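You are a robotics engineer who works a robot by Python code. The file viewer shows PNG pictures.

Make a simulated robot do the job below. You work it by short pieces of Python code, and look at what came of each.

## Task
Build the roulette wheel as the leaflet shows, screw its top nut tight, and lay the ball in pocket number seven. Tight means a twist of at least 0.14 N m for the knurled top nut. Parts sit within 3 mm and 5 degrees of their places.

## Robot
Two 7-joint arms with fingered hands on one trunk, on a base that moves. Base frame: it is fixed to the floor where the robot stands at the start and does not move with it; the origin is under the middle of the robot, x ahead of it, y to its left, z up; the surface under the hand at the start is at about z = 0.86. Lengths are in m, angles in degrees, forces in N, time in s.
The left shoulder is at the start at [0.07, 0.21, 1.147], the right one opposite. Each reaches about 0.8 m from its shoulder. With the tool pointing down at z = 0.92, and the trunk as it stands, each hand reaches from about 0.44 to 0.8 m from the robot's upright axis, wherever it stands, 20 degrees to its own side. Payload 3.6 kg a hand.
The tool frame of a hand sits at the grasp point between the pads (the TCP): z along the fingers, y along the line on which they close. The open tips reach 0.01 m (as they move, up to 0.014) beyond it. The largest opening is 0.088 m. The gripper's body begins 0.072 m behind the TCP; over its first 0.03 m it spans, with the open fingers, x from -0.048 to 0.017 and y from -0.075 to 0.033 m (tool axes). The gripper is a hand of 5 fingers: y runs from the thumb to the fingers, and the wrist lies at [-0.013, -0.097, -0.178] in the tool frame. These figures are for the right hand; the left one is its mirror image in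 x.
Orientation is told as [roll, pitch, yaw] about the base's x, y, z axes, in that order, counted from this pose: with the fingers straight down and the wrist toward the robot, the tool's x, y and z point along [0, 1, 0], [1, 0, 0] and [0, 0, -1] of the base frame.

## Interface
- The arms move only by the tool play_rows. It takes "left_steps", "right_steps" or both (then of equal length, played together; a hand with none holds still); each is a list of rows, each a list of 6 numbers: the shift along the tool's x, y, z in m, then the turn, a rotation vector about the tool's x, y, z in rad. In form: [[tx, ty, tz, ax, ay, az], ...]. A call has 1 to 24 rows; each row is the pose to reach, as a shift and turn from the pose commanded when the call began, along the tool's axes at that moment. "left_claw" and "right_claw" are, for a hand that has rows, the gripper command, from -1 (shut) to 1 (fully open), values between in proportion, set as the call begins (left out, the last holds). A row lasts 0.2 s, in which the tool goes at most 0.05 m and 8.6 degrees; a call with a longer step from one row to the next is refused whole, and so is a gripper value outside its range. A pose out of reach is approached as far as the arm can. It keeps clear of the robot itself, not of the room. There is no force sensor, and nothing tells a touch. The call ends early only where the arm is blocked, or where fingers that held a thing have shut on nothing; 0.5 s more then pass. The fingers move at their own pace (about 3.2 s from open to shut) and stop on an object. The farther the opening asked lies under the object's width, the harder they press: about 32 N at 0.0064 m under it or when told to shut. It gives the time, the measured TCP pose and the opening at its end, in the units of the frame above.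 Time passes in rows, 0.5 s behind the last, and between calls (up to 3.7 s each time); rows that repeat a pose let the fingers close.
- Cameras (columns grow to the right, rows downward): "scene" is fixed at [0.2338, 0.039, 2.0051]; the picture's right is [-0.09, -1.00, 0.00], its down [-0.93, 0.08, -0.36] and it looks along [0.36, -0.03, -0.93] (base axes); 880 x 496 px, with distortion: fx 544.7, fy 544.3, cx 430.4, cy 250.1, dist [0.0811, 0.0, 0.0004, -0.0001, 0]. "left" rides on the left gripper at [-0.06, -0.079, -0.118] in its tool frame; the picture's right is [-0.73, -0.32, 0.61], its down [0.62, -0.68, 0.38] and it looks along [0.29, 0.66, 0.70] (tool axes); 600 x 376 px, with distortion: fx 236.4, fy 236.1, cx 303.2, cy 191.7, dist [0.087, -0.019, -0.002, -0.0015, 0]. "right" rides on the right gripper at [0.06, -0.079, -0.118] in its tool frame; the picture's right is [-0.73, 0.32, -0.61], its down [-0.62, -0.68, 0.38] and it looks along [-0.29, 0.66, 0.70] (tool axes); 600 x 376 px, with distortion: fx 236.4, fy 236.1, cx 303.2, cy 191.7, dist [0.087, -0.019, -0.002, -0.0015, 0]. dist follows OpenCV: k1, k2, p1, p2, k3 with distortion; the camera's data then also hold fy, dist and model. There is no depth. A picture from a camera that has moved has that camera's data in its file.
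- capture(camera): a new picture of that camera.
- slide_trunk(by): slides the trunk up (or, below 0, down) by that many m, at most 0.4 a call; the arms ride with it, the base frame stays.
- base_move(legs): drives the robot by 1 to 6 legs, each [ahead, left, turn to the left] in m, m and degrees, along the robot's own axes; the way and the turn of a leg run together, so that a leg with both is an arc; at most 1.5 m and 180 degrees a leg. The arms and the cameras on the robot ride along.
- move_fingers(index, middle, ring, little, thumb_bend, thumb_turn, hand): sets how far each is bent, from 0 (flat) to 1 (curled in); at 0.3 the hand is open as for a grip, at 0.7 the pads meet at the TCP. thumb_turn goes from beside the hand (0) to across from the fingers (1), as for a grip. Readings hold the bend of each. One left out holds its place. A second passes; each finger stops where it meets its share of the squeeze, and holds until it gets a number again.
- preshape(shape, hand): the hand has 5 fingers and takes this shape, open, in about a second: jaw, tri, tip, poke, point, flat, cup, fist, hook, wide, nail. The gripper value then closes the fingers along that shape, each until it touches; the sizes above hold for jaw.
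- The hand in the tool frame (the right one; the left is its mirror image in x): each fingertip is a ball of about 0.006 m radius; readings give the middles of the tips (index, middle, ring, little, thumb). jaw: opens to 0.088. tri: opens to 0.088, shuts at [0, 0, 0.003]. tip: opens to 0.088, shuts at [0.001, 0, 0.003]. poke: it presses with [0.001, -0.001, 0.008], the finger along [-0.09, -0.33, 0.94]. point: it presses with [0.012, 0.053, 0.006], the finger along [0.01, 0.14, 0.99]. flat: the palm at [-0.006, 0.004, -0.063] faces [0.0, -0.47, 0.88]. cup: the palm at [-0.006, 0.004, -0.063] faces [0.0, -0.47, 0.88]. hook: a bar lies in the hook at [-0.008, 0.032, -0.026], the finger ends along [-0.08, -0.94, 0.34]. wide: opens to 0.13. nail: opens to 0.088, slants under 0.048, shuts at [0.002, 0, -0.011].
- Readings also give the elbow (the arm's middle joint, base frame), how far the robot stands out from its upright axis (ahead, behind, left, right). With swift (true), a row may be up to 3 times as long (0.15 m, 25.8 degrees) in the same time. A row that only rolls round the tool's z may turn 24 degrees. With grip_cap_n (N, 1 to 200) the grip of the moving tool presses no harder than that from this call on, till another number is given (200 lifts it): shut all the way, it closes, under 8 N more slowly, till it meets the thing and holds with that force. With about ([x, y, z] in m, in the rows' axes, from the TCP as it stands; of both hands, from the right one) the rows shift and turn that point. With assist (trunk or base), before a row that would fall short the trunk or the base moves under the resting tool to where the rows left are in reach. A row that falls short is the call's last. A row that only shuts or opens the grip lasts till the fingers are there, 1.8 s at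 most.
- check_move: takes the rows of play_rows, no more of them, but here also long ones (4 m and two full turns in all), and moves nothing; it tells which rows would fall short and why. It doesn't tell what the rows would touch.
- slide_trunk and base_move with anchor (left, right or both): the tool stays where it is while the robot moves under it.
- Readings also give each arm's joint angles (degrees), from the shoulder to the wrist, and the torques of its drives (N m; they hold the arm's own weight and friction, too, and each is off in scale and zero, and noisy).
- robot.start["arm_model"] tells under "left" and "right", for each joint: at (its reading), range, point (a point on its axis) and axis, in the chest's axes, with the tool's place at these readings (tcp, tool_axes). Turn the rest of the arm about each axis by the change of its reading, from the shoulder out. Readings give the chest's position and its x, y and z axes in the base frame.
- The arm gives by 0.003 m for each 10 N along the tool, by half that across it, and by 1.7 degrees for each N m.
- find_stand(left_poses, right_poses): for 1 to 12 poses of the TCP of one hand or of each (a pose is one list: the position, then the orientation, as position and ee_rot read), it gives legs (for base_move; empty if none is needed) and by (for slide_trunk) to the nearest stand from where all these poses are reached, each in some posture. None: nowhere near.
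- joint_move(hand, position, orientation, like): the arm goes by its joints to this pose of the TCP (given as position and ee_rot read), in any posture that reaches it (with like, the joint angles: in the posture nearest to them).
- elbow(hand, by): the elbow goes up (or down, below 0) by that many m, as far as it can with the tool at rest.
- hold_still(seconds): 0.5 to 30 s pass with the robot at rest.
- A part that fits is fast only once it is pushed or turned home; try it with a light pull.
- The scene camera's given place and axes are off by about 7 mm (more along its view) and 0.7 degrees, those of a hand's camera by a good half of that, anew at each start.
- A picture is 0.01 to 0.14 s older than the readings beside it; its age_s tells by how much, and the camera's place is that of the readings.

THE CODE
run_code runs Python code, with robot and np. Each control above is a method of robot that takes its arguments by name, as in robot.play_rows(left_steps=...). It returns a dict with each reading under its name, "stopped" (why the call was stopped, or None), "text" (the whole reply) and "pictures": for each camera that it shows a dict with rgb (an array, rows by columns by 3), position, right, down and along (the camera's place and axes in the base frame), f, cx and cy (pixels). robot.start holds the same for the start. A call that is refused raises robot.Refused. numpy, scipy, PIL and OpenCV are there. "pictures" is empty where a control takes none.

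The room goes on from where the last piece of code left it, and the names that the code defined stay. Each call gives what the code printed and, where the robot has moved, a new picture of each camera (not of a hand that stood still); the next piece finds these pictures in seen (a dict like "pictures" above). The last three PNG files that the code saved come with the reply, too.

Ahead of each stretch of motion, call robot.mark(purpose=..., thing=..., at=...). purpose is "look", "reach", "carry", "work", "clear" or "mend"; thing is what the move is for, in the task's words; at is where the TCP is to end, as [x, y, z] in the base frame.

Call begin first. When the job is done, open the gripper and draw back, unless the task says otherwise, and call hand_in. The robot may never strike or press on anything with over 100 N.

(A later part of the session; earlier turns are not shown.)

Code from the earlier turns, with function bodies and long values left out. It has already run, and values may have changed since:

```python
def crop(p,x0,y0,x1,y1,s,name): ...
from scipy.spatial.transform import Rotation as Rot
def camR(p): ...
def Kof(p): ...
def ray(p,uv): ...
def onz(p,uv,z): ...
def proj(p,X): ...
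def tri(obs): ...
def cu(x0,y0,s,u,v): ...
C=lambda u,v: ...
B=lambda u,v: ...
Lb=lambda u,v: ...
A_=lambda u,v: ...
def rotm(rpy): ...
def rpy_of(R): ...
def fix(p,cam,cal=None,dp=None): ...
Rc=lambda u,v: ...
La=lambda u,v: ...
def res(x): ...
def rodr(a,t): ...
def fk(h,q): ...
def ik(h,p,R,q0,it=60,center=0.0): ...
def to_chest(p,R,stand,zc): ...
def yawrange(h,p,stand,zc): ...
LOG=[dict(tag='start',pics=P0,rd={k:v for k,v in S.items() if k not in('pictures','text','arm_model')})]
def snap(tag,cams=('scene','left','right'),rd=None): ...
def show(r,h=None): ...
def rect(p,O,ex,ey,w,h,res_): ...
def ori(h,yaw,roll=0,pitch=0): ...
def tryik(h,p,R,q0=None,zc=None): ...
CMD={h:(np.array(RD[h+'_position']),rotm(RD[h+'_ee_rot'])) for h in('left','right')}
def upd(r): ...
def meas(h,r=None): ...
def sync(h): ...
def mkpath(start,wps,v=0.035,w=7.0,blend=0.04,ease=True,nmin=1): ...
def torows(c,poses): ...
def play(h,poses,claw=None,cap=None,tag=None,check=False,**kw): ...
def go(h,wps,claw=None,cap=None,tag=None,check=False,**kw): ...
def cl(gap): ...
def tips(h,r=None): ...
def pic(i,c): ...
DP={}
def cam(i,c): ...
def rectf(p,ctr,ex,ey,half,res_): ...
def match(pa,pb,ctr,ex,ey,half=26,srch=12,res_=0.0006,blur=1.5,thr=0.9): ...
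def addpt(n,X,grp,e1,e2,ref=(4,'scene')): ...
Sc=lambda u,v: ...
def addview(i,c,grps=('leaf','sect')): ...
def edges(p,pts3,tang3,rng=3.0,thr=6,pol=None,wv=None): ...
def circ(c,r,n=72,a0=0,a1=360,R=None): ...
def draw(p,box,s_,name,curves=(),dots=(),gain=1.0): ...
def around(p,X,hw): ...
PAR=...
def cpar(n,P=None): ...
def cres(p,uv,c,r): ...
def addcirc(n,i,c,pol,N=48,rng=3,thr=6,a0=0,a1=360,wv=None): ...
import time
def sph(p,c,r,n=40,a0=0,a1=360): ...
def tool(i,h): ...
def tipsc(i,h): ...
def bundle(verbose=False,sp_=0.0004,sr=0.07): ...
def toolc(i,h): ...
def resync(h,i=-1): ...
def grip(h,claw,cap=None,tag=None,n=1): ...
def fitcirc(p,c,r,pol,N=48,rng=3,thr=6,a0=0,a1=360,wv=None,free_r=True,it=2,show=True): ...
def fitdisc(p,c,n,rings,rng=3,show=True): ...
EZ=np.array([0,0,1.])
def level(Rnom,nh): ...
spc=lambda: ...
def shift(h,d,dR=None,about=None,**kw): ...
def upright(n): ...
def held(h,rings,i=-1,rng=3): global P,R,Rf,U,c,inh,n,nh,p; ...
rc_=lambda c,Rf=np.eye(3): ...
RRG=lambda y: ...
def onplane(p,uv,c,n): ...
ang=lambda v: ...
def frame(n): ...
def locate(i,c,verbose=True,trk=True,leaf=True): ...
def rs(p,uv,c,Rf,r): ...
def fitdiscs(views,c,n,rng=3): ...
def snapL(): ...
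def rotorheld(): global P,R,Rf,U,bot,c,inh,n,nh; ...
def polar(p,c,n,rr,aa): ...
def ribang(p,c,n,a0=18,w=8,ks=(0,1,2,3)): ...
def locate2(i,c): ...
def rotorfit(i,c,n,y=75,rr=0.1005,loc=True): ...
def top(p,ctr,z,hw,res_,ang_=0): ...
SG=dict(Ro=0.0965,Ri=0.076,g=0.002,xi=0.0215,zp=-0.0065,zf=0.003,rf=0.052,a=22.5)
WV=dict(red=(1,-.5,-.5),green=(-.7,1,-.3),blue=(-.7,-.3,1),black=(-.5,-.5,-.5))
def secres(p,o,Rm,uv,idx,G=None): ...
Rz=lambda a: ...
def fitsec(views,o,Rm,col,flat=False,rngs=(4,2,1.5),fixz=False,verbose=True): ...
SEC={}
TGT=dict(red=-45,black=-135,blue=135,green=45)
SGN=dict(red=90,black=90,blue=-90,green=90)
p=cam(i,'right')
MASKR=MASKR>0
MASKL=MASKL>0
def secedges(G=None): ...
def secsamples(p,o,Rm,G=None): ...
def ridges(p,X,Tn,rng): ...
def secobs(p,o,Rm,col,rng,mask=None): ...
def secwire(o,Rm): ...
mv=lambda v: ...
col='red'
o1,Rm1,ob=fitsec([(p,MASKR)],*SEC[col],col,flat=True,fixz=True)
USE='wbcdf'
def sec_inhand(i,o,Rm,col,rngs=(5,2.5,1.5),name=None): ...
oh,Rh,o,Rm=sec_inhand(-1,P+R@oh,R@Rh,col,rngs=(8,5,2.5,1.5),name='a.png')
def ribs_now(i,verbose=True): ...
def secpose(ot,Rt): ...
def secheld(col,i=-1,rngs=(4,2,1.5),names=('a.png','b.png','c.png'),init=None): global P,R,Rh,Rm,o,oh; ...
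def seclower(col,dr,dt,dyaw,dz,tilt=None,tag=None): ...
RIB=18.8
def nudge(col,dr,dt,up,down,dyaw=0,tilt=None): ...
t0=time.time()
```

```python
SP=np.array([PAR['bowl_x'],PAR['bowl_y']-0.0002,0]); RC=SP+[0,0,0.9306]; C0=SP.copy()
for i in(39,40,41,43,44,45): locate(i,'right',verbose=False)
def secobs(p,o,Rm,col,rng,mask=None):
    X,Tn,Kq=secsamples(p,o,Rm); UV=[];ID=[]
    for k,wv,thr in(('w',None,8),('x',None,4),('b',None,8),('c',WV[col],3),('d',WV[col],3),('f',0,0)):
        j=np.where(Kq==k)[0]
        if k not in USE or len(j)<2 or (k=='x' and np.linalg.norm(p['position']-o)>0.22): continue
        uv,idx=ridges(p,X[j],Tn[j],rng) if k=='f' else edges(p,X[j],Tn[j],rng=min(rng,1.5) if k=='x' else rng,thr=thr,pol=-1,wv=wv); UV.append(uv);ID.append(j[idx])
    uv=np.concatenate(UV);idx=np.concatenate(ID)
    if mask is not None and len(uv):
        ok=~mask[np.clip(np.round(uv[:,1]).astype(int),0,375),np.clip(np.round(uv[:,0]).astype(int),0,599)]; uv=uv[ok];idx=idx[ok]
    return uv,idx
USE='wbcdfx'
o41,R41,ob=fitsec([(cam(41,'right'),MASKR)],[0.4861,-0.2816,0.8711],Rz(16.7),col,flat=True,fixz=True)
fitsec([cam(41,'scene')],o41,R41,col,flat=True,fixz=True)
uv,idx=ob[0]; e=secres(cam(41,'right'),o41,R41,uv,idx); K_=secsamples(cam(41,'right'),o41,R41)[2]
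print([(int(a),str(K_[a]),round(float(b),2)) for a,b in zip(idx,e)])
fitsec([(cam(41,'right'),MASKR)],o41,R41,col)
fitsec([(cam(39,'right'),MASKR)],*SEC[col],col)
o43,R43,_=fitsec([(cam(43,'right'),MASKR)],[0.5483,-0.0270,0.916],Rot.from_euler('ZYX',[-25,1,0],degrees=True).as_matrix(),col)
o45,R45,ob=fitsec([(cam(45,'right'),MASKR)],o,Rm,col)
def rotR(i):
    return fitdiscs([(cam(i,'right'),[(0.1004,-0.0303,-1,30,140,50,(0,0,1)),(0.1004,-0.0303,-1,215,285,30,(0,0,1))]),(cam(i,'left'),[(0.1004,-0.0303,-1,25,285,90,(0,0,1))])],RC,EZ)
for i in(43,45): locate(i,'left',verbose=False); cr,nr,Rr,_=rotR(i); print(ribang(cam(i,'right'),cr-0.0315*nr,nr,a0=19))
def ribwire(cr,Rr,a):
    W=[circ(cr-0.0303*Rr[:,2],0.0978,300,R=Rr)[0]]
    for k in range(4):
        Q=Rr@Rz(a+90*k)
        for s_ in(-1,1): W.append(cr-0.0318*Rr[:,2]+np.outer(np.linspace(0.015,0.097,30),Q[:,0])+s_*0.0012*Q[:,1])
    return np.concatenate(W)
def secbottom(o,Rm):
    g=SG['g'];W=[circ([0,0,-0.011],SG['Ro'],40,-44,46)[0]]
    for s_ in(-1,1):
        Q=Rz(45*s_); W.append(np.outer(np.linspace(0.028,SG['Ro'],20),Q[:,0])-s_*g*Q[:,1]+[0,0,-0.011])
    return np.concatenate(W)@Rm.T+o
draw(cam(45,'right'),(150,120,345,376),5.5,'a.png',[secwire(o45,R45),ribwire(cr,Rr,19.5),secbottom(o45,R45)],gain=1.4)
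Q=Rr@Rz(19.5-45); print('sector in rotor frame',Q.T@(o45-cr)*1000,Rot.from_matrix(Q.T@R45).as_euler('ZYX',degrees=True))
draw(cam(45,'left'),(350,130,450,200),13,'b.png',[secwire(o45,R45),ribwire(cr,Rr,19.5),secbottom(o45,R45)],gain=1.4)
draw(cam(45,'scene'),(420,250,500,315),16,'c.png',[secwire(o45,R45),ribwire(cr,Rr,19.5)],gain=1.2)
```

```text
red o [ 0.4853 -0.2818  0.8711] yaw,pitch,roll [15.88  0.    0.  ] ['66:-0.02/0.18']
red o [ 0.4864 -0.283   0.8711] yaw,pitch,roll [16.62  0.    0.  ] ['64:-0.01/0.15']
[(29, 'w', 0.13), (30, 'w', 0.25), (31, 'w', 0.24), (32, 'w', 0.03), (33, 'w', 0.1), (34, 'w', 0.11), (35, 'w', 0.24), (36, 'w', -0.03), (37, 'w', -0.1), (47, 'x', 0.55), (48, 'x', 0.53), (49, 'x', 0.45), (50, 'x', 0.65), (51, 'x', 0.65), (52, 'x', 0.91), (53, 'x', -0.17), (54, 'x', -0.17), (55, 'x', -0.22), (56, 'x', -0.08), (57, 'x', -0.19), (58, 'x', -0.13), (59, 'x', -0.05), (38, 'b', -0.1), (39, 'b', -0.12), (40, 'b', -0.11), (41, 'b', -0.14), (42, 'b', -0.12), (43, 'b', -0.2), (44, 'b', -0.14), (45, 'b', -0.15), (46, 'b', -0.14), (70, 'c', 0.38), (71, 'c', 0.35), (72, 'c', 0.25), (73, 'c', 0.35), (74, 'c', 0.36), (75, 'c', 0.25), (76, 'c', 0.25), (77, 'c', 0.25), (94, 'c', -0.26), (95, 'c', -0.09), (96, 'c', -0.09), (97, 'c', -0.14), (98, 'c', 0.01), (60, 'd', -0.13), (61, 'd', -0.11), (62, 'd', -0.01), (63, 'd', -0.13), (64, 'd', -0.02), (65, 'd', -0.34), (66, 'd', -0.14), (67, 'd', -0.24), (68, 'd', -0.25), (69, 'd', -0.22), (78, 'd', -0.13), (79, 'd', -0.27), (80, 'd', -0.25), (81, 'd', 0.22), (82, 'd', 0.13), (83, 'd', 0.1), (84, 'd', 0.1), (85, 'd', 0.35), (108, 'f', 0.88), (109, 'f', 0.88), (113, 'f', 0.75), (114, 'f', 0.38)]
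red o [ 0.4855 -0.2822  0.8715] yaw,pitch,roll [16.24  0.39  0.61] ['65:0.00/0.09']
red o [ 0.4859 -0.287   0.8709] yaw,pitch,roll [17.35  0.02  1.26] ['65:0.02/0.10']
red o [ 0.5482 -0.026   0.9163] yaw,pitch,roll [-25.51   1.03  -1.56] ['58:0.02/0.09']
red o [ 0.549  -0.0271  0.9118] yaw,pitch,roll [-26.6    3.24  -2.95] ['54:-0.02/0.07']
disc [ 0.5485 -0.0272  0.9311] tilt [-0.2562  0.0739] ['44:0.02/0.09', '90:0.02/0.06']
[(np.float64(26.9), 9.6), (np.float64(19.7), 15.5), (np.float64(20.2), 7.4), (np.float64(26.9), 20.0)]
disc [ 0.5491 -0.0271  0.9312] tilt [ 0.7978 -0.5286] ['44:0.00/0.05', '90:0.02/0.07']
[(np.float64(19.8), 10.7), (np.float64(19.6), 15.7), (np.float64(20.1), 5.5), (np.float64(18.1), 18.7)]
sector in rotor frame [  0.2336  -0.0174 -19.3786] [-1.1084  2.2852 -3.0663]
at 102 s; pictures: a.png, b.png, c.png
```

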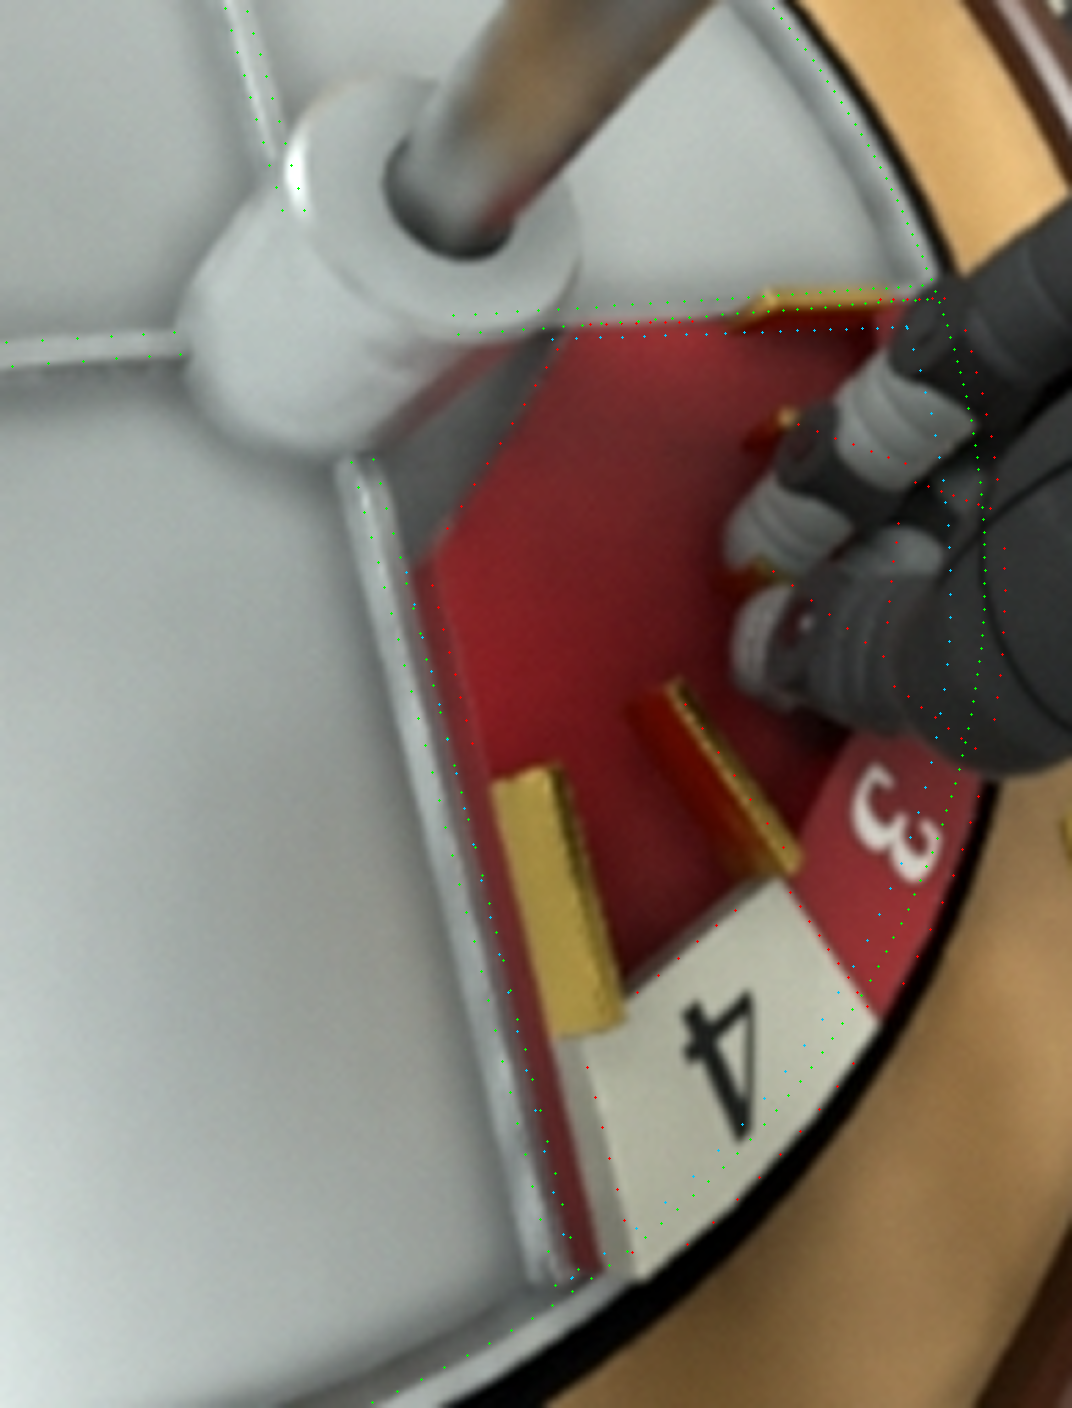

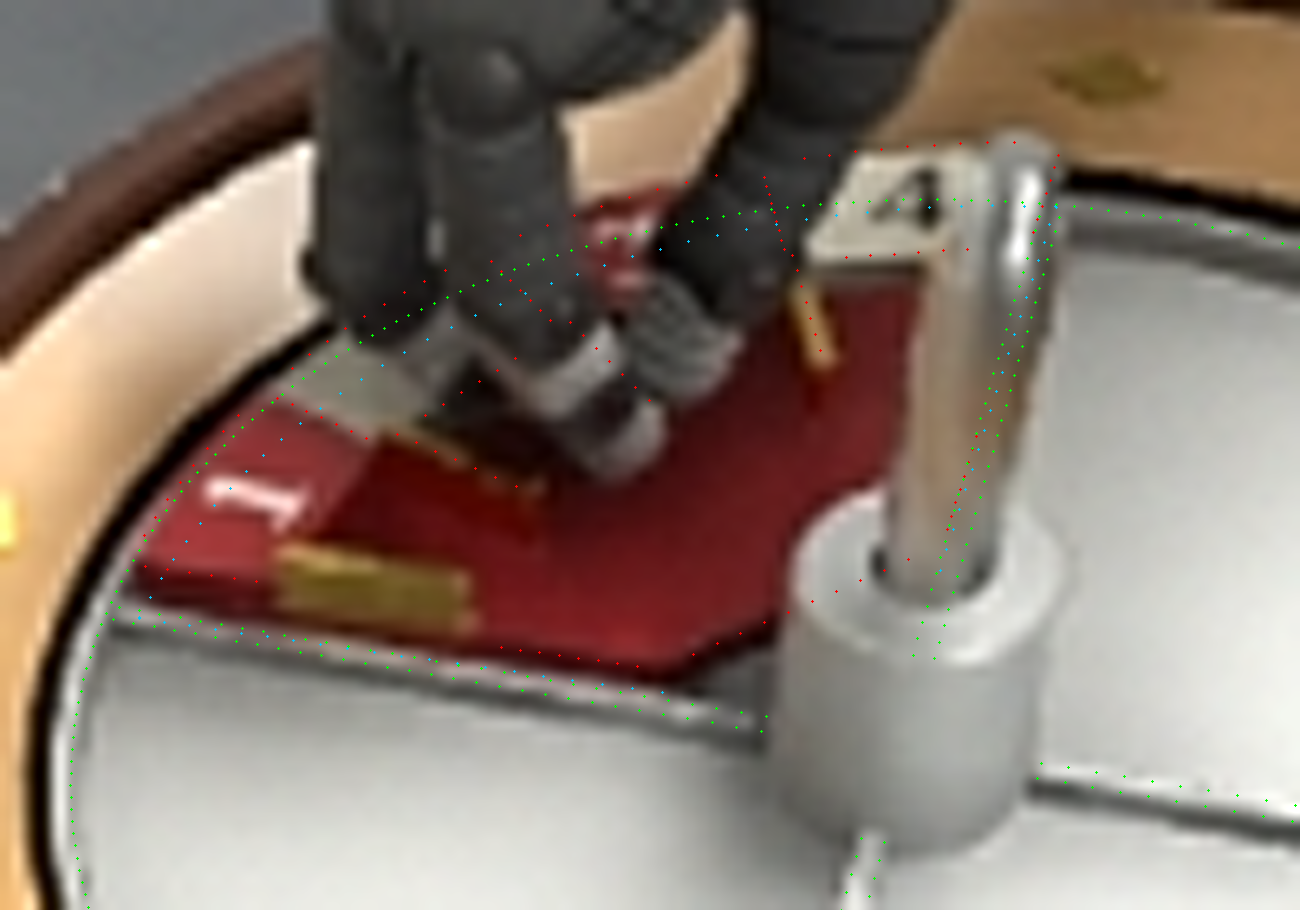

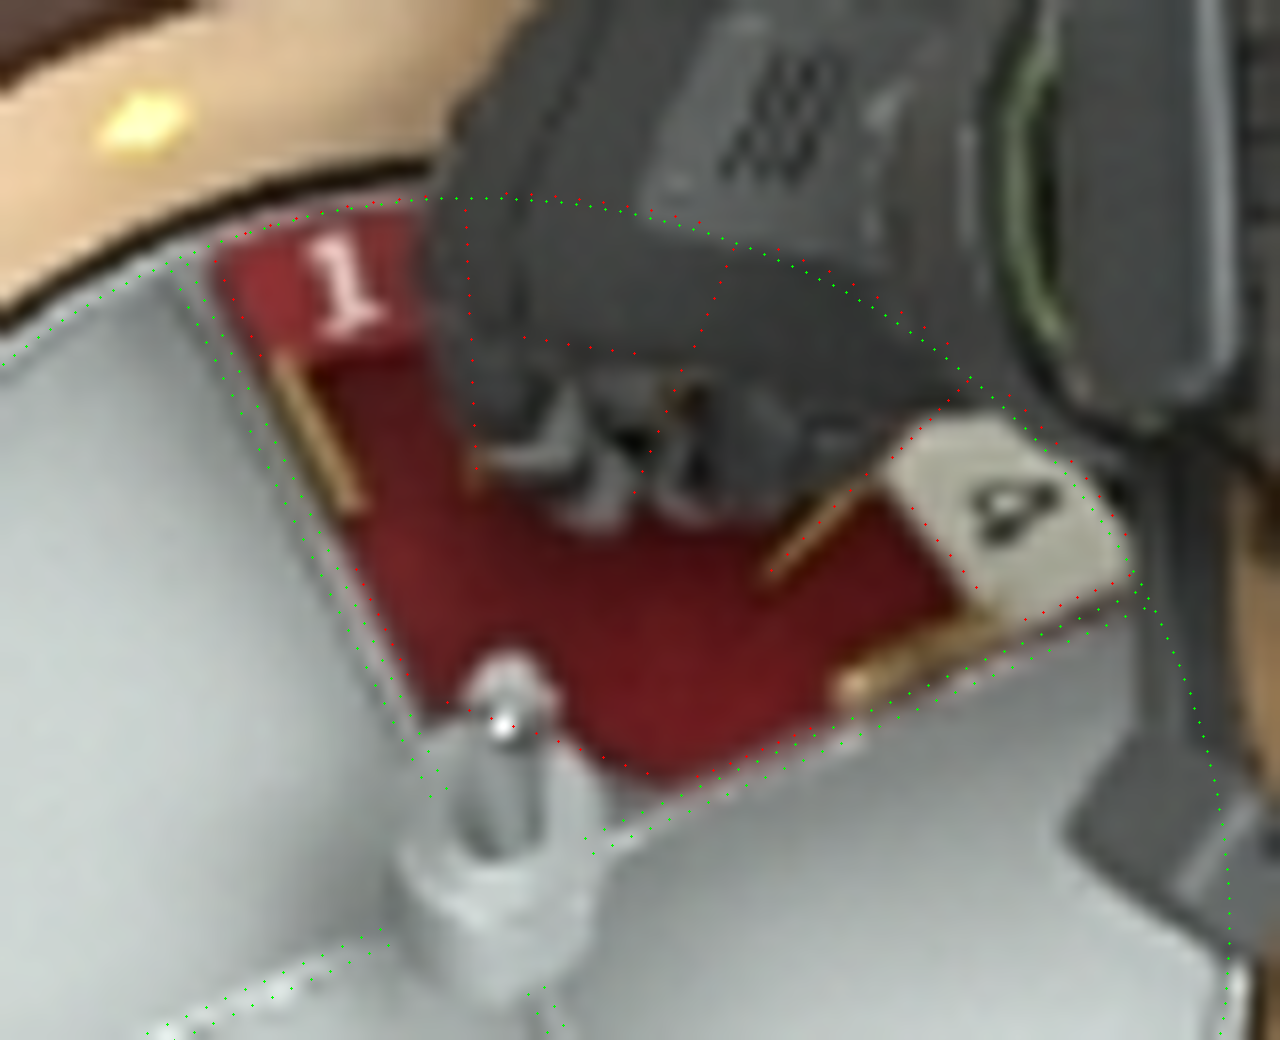

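```python
RIB=19.8
def ribs_now(i,verbose=True,ks=None):
    ks=ks if ks is not None else FREE
    a=ribang(cam(i,'scene'),RC-[0,0,0.0315],EZ,a0=RIB,w=8,ks=ks); bias={0:-0.7,1:-0.2,2:0.45,3:0.0}
    v=[x-bias[k] for (x,s_),k in zip(a,ks) if s_>4.5]
    if verbose: print('ribs',[(float(x),s_) for x,s_ in a])
    return float(np.mean(v)) if v else None
FREE=(1,2)
P,R=toolc(43,'right'); oh,Rh=R.T@(o43-P),R.T@R43
Rt=Rz(RIB+TGT[col])
r=shift('right',Rt@[-0.0002,0.0008,0.0052],dR=Rz(1.0)@Rot.from_rotvec(Rt[:,0]*np.radians(1.0)).as_matrix(),v=0.004,tag='red clear'); snapL()
secheld(col,names=('a.png',None,'c.png'))
```

```text
n=3 t=103.2 pos [ 0.6049 -0.0531  0.916 ] rot [0.1, 0.0, 61.4] err mm [-0.3  0.7 -1.8] deg [-0.   0.3 -0.2] gap 0.0
   q [52.7, 37.7, -83.3, 100.8, 39.5, -46.0, 30.9] tau [16.61, 1.65, 7.09, 3.36, -0.44, 0.42, 0.01] chest z 1.3173
log 46 red clear
locate right 56 22 [-0.15  0.43 -0.33] [-0.037  0.009 -0.025] res 0.05
locate left 135 17 [-0.   -0.47 -0.07] [0.061 0.077 0.041] res 0.07
red o [ 0.5501 -0.027   0.9131] yaw,pitch,roll [-25.12   2.77  -1.09] ['54:0.02/0.09']
red o [ 0.5502 -0.0272  0.9132] yaw,pitch,roll [-25.05   2.78  -0.68] ['54:0.03/0.10', '44:-0.16/0.17', '52:-0.33/0.36']
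ribs [(20.9, 5.3), (21.1, 6.3)]
track [ 0.1  0.3 -1.7] mid offset radial,tangential,z mm [  1.13  -0.48 910.26] yaw err -0.92
at 103 s; pictures: scene, a.png, c.png
```

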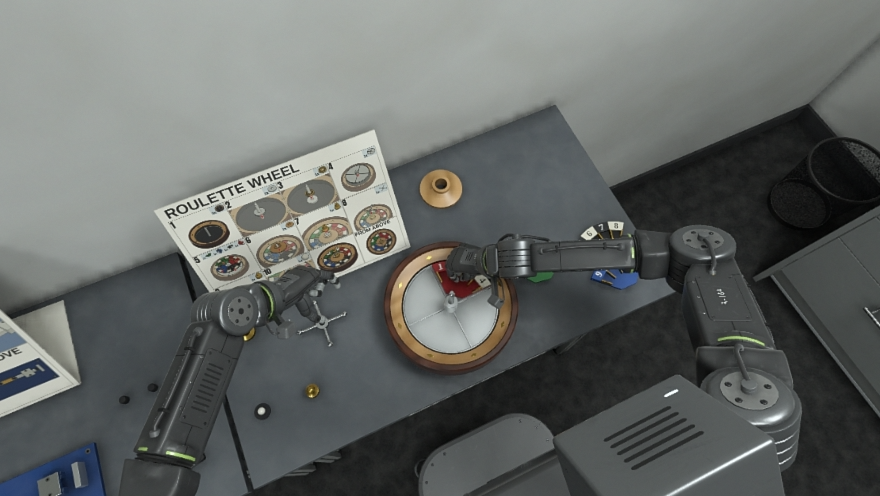

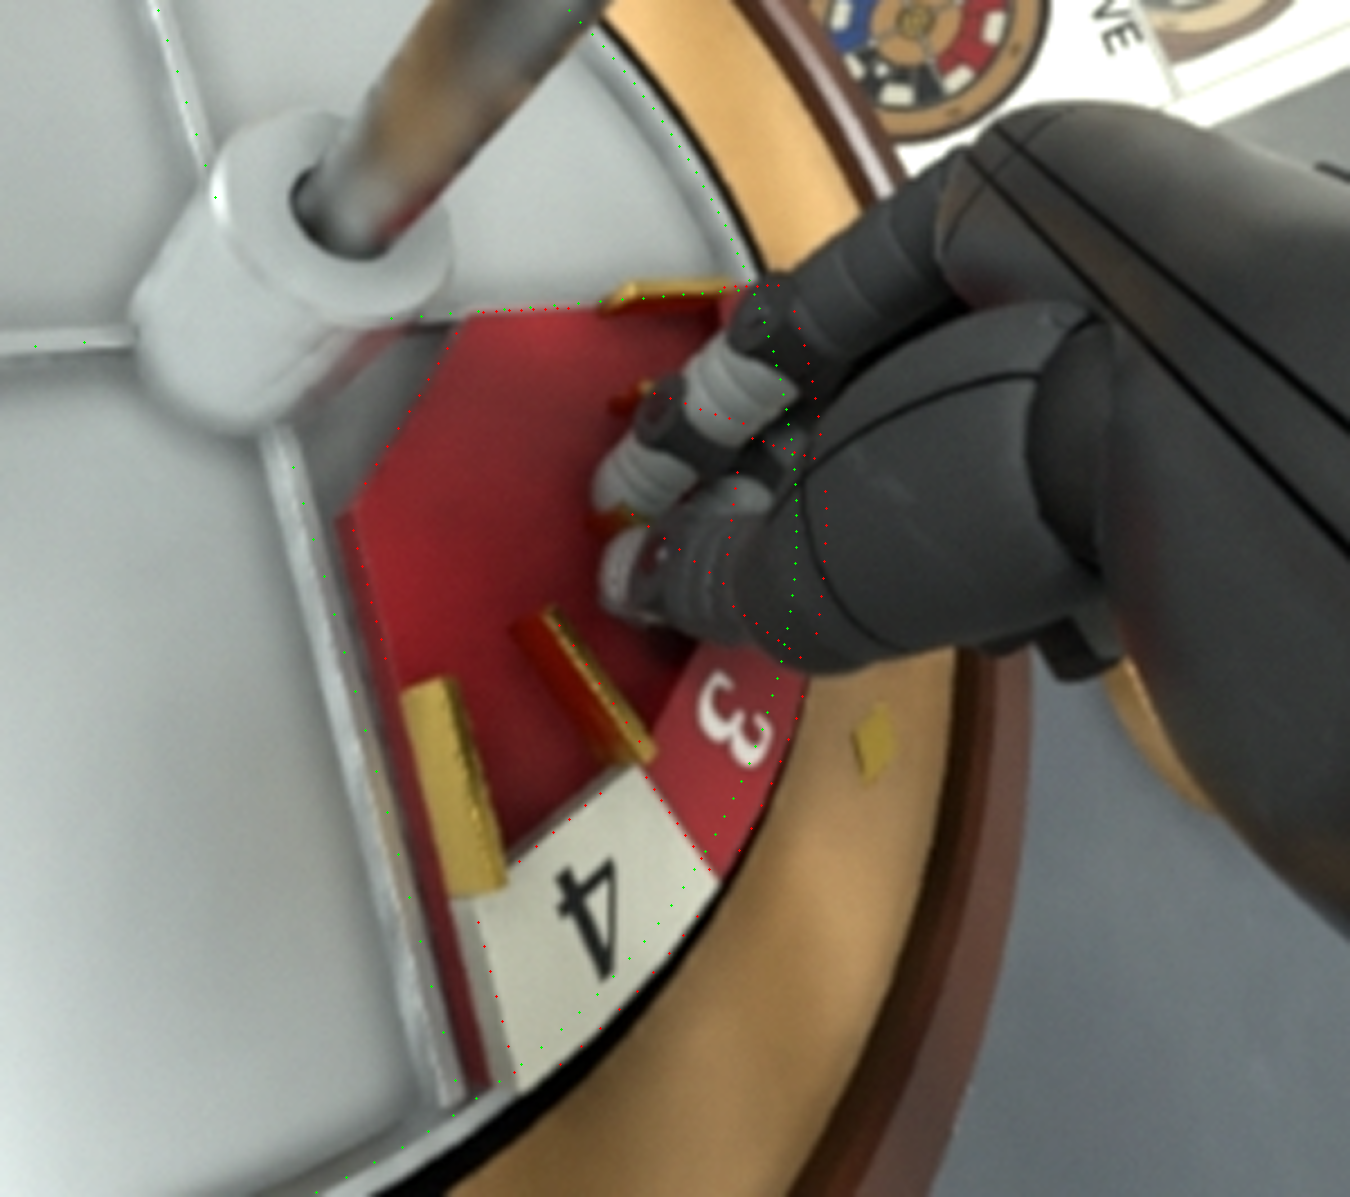

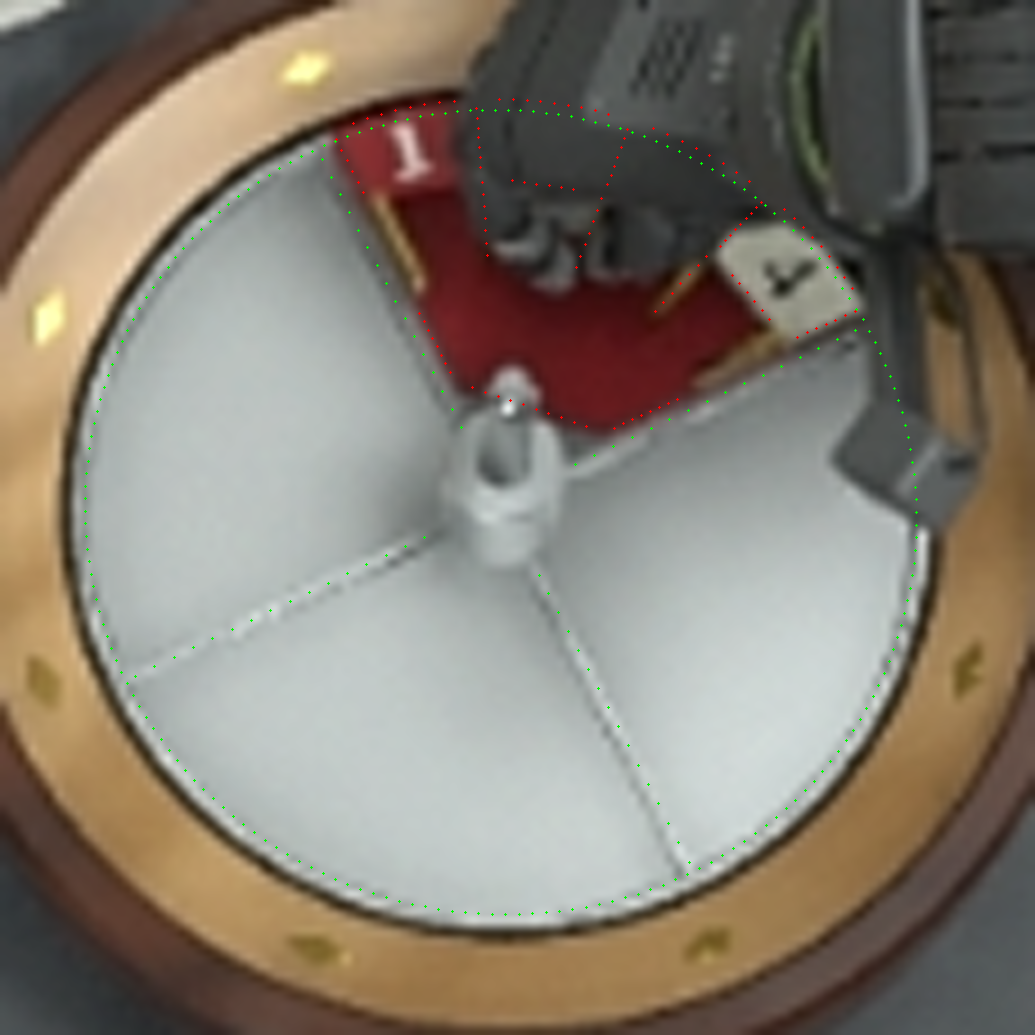

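```python
RIB=20.9
def clearance(o,Rm,cr,a):
    Q=Rz(a+TGT[col]); B_=(secbottom(o,Rm)-np.r_[cr[:2],0])@Q
    rim=0.0976-np.linalg.norm(B_[:40,:2],axis=1)
    s4=B_[40:60]@Rz(-45)[:,1]-0.0012; s1=-B_[60:]@Rz(45)[:,1]-0.0012
    f=lambda x:np.round(x*1000,1)
    print('clear rim(4,mid,1)',f(rim[[0,20,39]]),'side4(in,out)',f(s4[[0,-1]]),'side1(in,out)',f(s1[[0,-1]]),'bottom z (4out,mid,1out,4in,1in)',f(B_[[0,20,39,40,60],2]))
clearance(o,Rm,RC,RIB)
Rt=Rz(RIB+TGT[col]); p0,R1=CMD['right']; d=Rt@[-0.0001,0.0009,0]; R2=Rz(0.8)@R1; R3=Rot.from_rotvec(Rt[:,1]*np.radians(-1.5)).as_matrix()@R2
r=play('right',[(p0+d+[0,0,0.0003],R2),(p0+d+[0,0,-0.001],R2),(p0+d+[0,0,-0.0035],R2),(p0+d-0.0006*Rt[:,0]+[0,0,-0.0055],R3)],tag='red lowered 2'); snapL()
secheld(col,names=('a.png','b.png',None)); clearance(o,Rm,RC,RIB)
```

```text
clear rim(4,mid,1) [1.2 0.8 0.7] side4(in,out) [ 0.9 -0.2] side1(in,out) [1.3 2.4] bottom z (4out,mid,1out,4in,1in) [899.6 897.5 898.  901.4 900.9]
n=4 t=104.3 pos [ 0.6045 -0.0526  0.9111] rot [-1.3, -0.4, 62.4] err mm [-0.4  0.1 -1.2] deg [ 0.3  0.2 -0. ] gap 0.0
   q [52.1, 37.5, -83.6, 100.6, 37.6, -45.5, 30.5] tau [14.05, 0.92, 5.98, 2.76, -0.33, 0.15, 0.05] chest z 1.3174
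log 47 red lowered 2
locate right 56 22 [ 0.08 -0.08 -0.39] [0.059 0.019 0.009] res 0.07
locate left 138 17 [-0.05 -0.47 -0.1 ] [0.07  0.081 0.04 ] res 0.08
red o [ 0.5509 -0.0271  0.9064] yaw,pitch,roll [-24.9    0.57   1.43] ['53:0.04/0.17']
red o [ 0.5506 -0.0284  0.9114] yaw,pitch,roll [-24.94   4.71   0.02] ['47:0.01/0.22', '52:-0.15/0.21', '48:-0.20/0.26']
ribs [(20.4, 6.5), (21.0, 6.8)]
track [-0.3 -0.8 -0.6] mid offset radial,tangential,z mm [  1.86  -0.96 906.51] yaw err -0.51
clear rim(4,mid,1) [0.4 0.5 1. ] side4(in,out) [ 0.7 -0.4] side1(in,out) [2.1 3. ] bottom z (4out,mid,1out,4in,1in) [894.8 892.6 894.8 898.7 898.7]
at 104 s; pictures: scene, right, a.png, b.png
```

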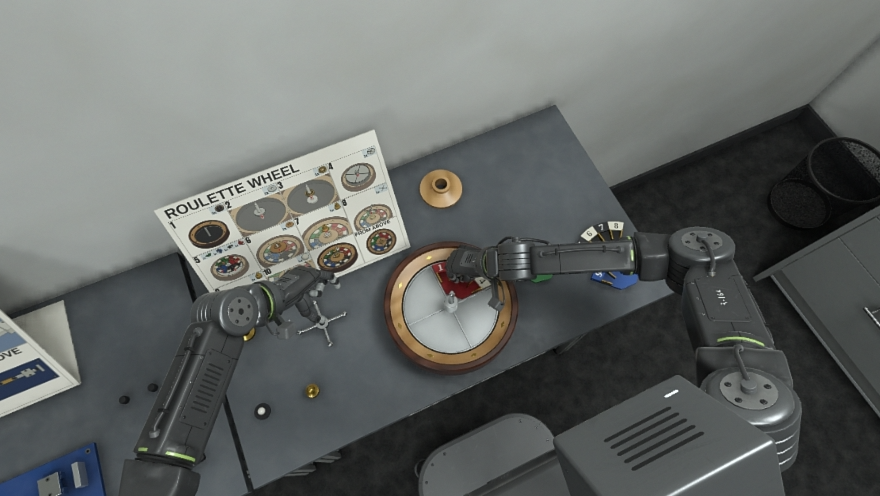

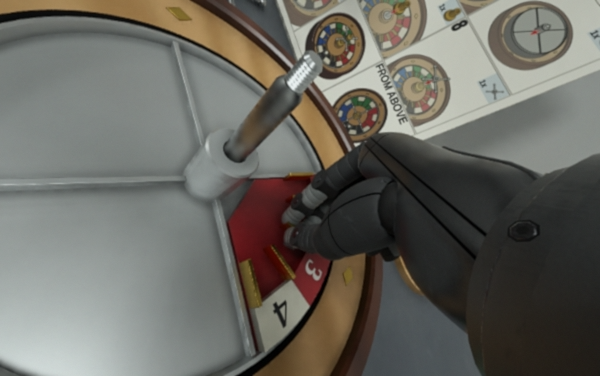

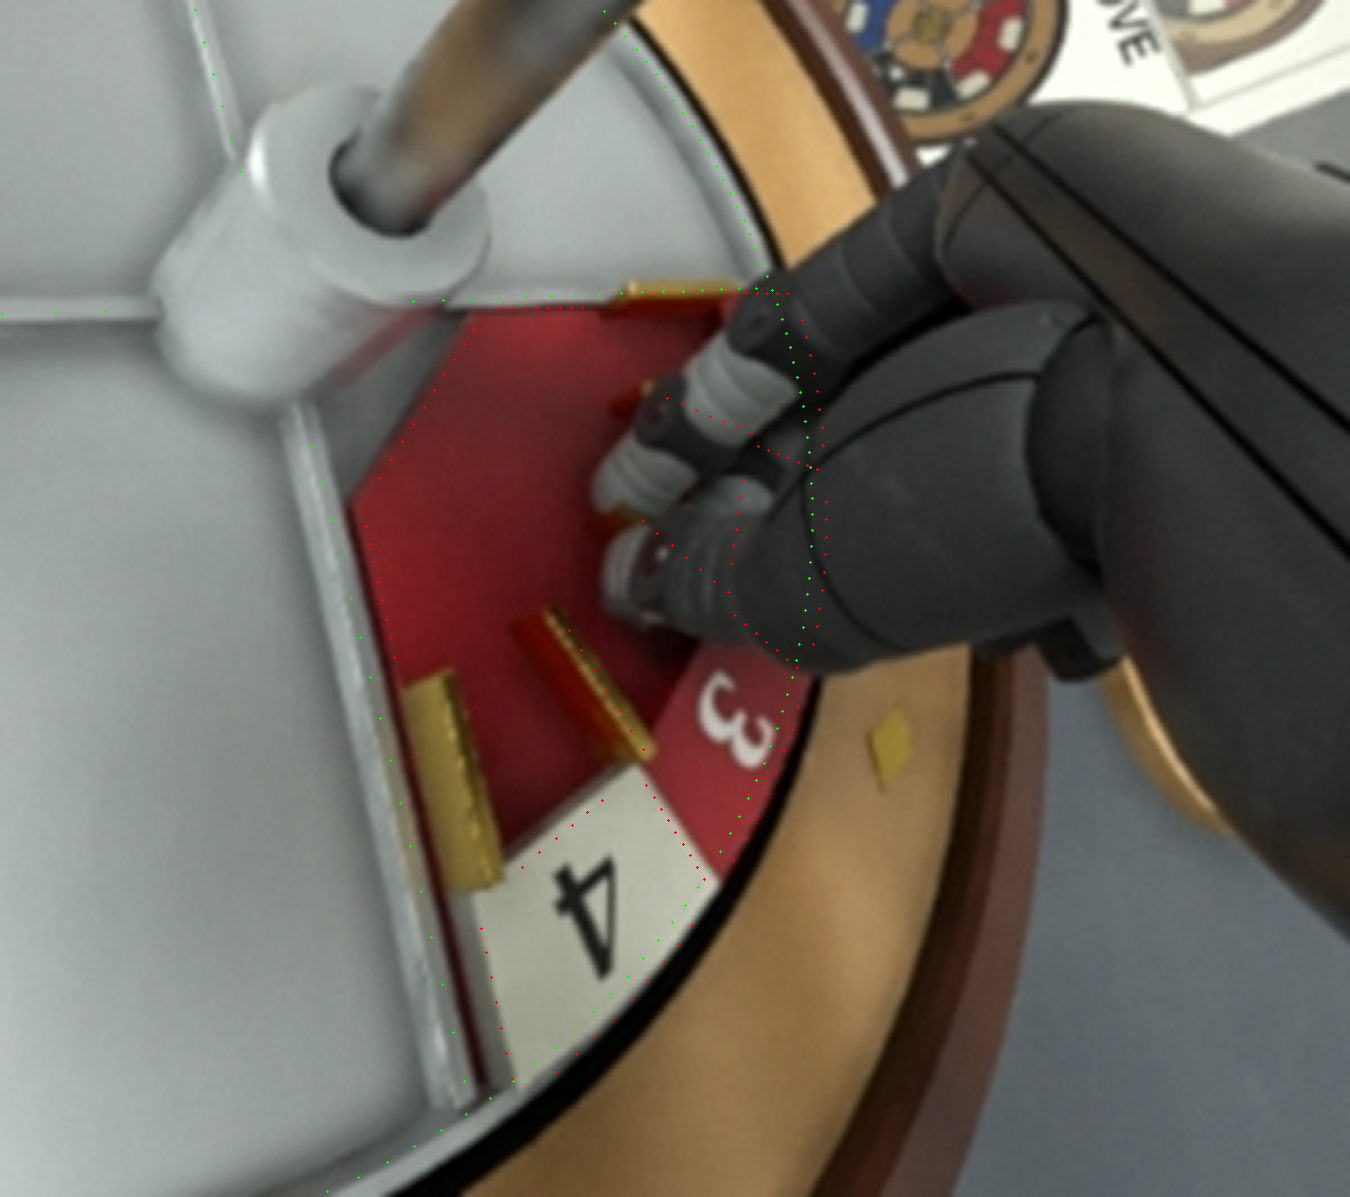

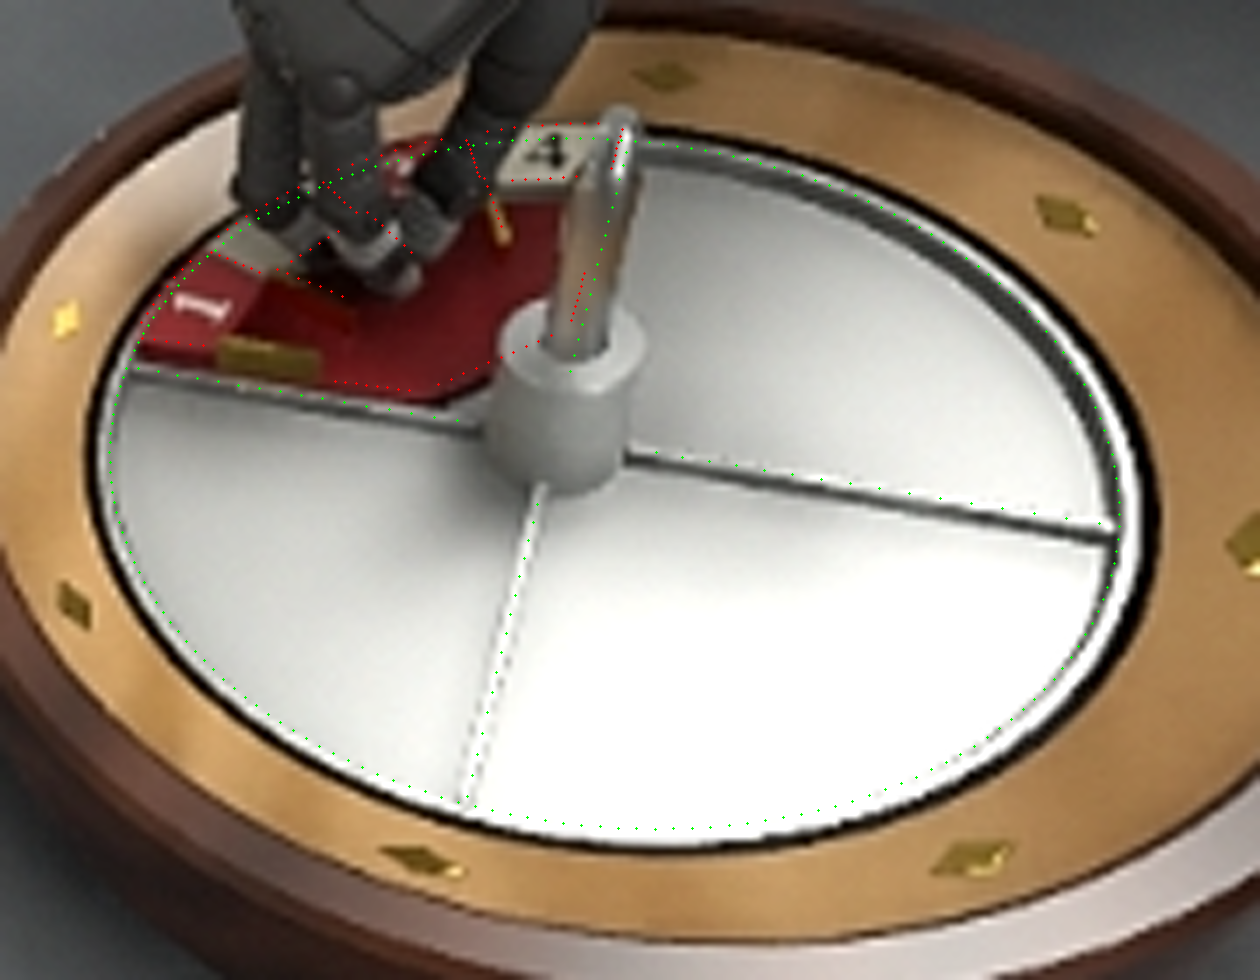

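```python
def sec_release(col):
    robot.mark(purpose='clear',thing=col+' pocket sector',at=(CMD['right'][0]+[0,0,0.04]).tolist())
    p0,R1=CMD['right']; r=play('right',[(p0+[0,0,0.0005],R1)]*3,claw=cl(0.0105),tag=col+' released'); print(r['right_fingertips']); return r
GP=np.array([0.0615,0,0.0020]); tipm=np.array([0.0,-0.0005,0.0035])
def sec_grasp_pose(col,o,Rm):
    Rg=ori('right',ang(Rm[:,0])+SGN[col]); return o+Rm@GP-Rg@tipm,Rg
NAME=dict(red='red pocket sector 1-4',black='black pocket sector 5-8',blue='blue pocket sector 9-12',green='green pocket sector 13-16')
def sec_look(col):
    global o1,Rm1,p,P,R
    i=len(LOG)-1; P,R=toolc(i,'right'); p=cam(i,'right')
    o1,Rm1,ob=fitsec([(p,MASKR)],*SEC[col],col,flat=True,rngs=(4,2,1.5)); fitsec([(p,MASKR)],o1,Rm1,col); print('expected',SEC[col][0],ang(SEC[col][1][:,0]))
    draw(p,(170,130,420,376),4,'a.png',[secwire(o1,Rm1)],[ob[0][0]],gain=1.5)
r=sec_release('red')
col='black'; G,Rg=sec_grasp_pose(col,*SEC[col])
robot.mark(purpose='reach',thing=NAME[col],at=G.tolist())
p0,R1=CMD['right']
r=go('right',[(p0+[0,0,0.045],R1),(G+[-0.005,0.03,0.075],Rg),(G+[0,0,0.018],Rg)],v=0.03,blend=0.03,tag='over black'); snapL(); print(r['right_fingertips'])
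sec_look(col)
def seated(cols,i=-1):
    global USE
    locate(i,'left',verbose=False); a=ribs_now(i) if FREE else RIB; U0=USE; USE='wbcf'; out={}
    for k in cols: out[k]=fitsec([(cam(i,'left'),MASKL),cam(i,'scene')],C0+[0,0,0.9055],Rz(a+TGT[k]),k,rngs=(2,1.5))[:2]
    USE=U0; print('rib',a)
    draw(cam(i,'left'),(340,125,520,265),7,'b.png',[],gain=1.2); return out
seated(['red'])
```

```text
n=3 t=106.1 pos [ 0.6044 -0.053   0.9129] rot [-1.3, -0.5, 62.5] err mm [-0.5 -0.3  0.1] deg [0.4 0.2 0.1] gap 0.0107
   q [52.0, 37.5, -83.5, 100.8, 37.5, -45.6, 30.6] tau [15.14, 1.11, 5.99, 3.09, -0.22, 0.26, 0.07] chest z 1.3174
log 48 red released
[[0.0068, 0.0114, 0.0044], [-0.0074, 0.0112, 0.0029], [-0.0206, -0.0061, -0.0466], [-0.0309, -0.0069, -0.0515], [-0.0002, -0.0117, 0.002]]
n=16 t=110.4 pos [ 0.6833 -0.3849  0.8911] rot [-0.2, -0.3, 113.9] err mm [ 1.2 -0.7 -3.4] deg [ 0.4 -0.1 -0. ] gap 0.0106
   q [51.3, 58.8, -77.3, 59.0, 123.4, -70.9, -111.6] tau [14.4, 5.21, 5.23, 0.75, 0.58, -0.22, 0.08] chest z 1.3185
log 49 over black
[[0.0068, 0.0114, 0.0044], [-0.0074, 0.0112, 0.0029], [-0.0206, -0.0061, -0.0466], [-0.0309, -0.0069, -0.0515], [-0.0002, -0.0117, 0.002]]
black o [ 0.6258 -0.4087  0.8709] yaw,pitch,roll [24. -0. -0.] ['60:0.00/0.09']
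black o [ 0.6253 -0.4083  0.8719] yaw,pitch,roll [23.27  0.54 -1.74] ['62:0.03/0.11']
expected [ 0.6261 -0.4096  0.871 ] 23.949007437387706
ribs [(20.6, 6.0), (21.0, 7.1)]
red o [ 0.5492 -0.0279  0.9062] yaw,pitch,roll [-24.25   0.21   0.25] ['78:-0.03/0.11', '78:0.05/0.16']
rib 20.675
at 110 s; pictures: scene, right, a.png, b.png
```

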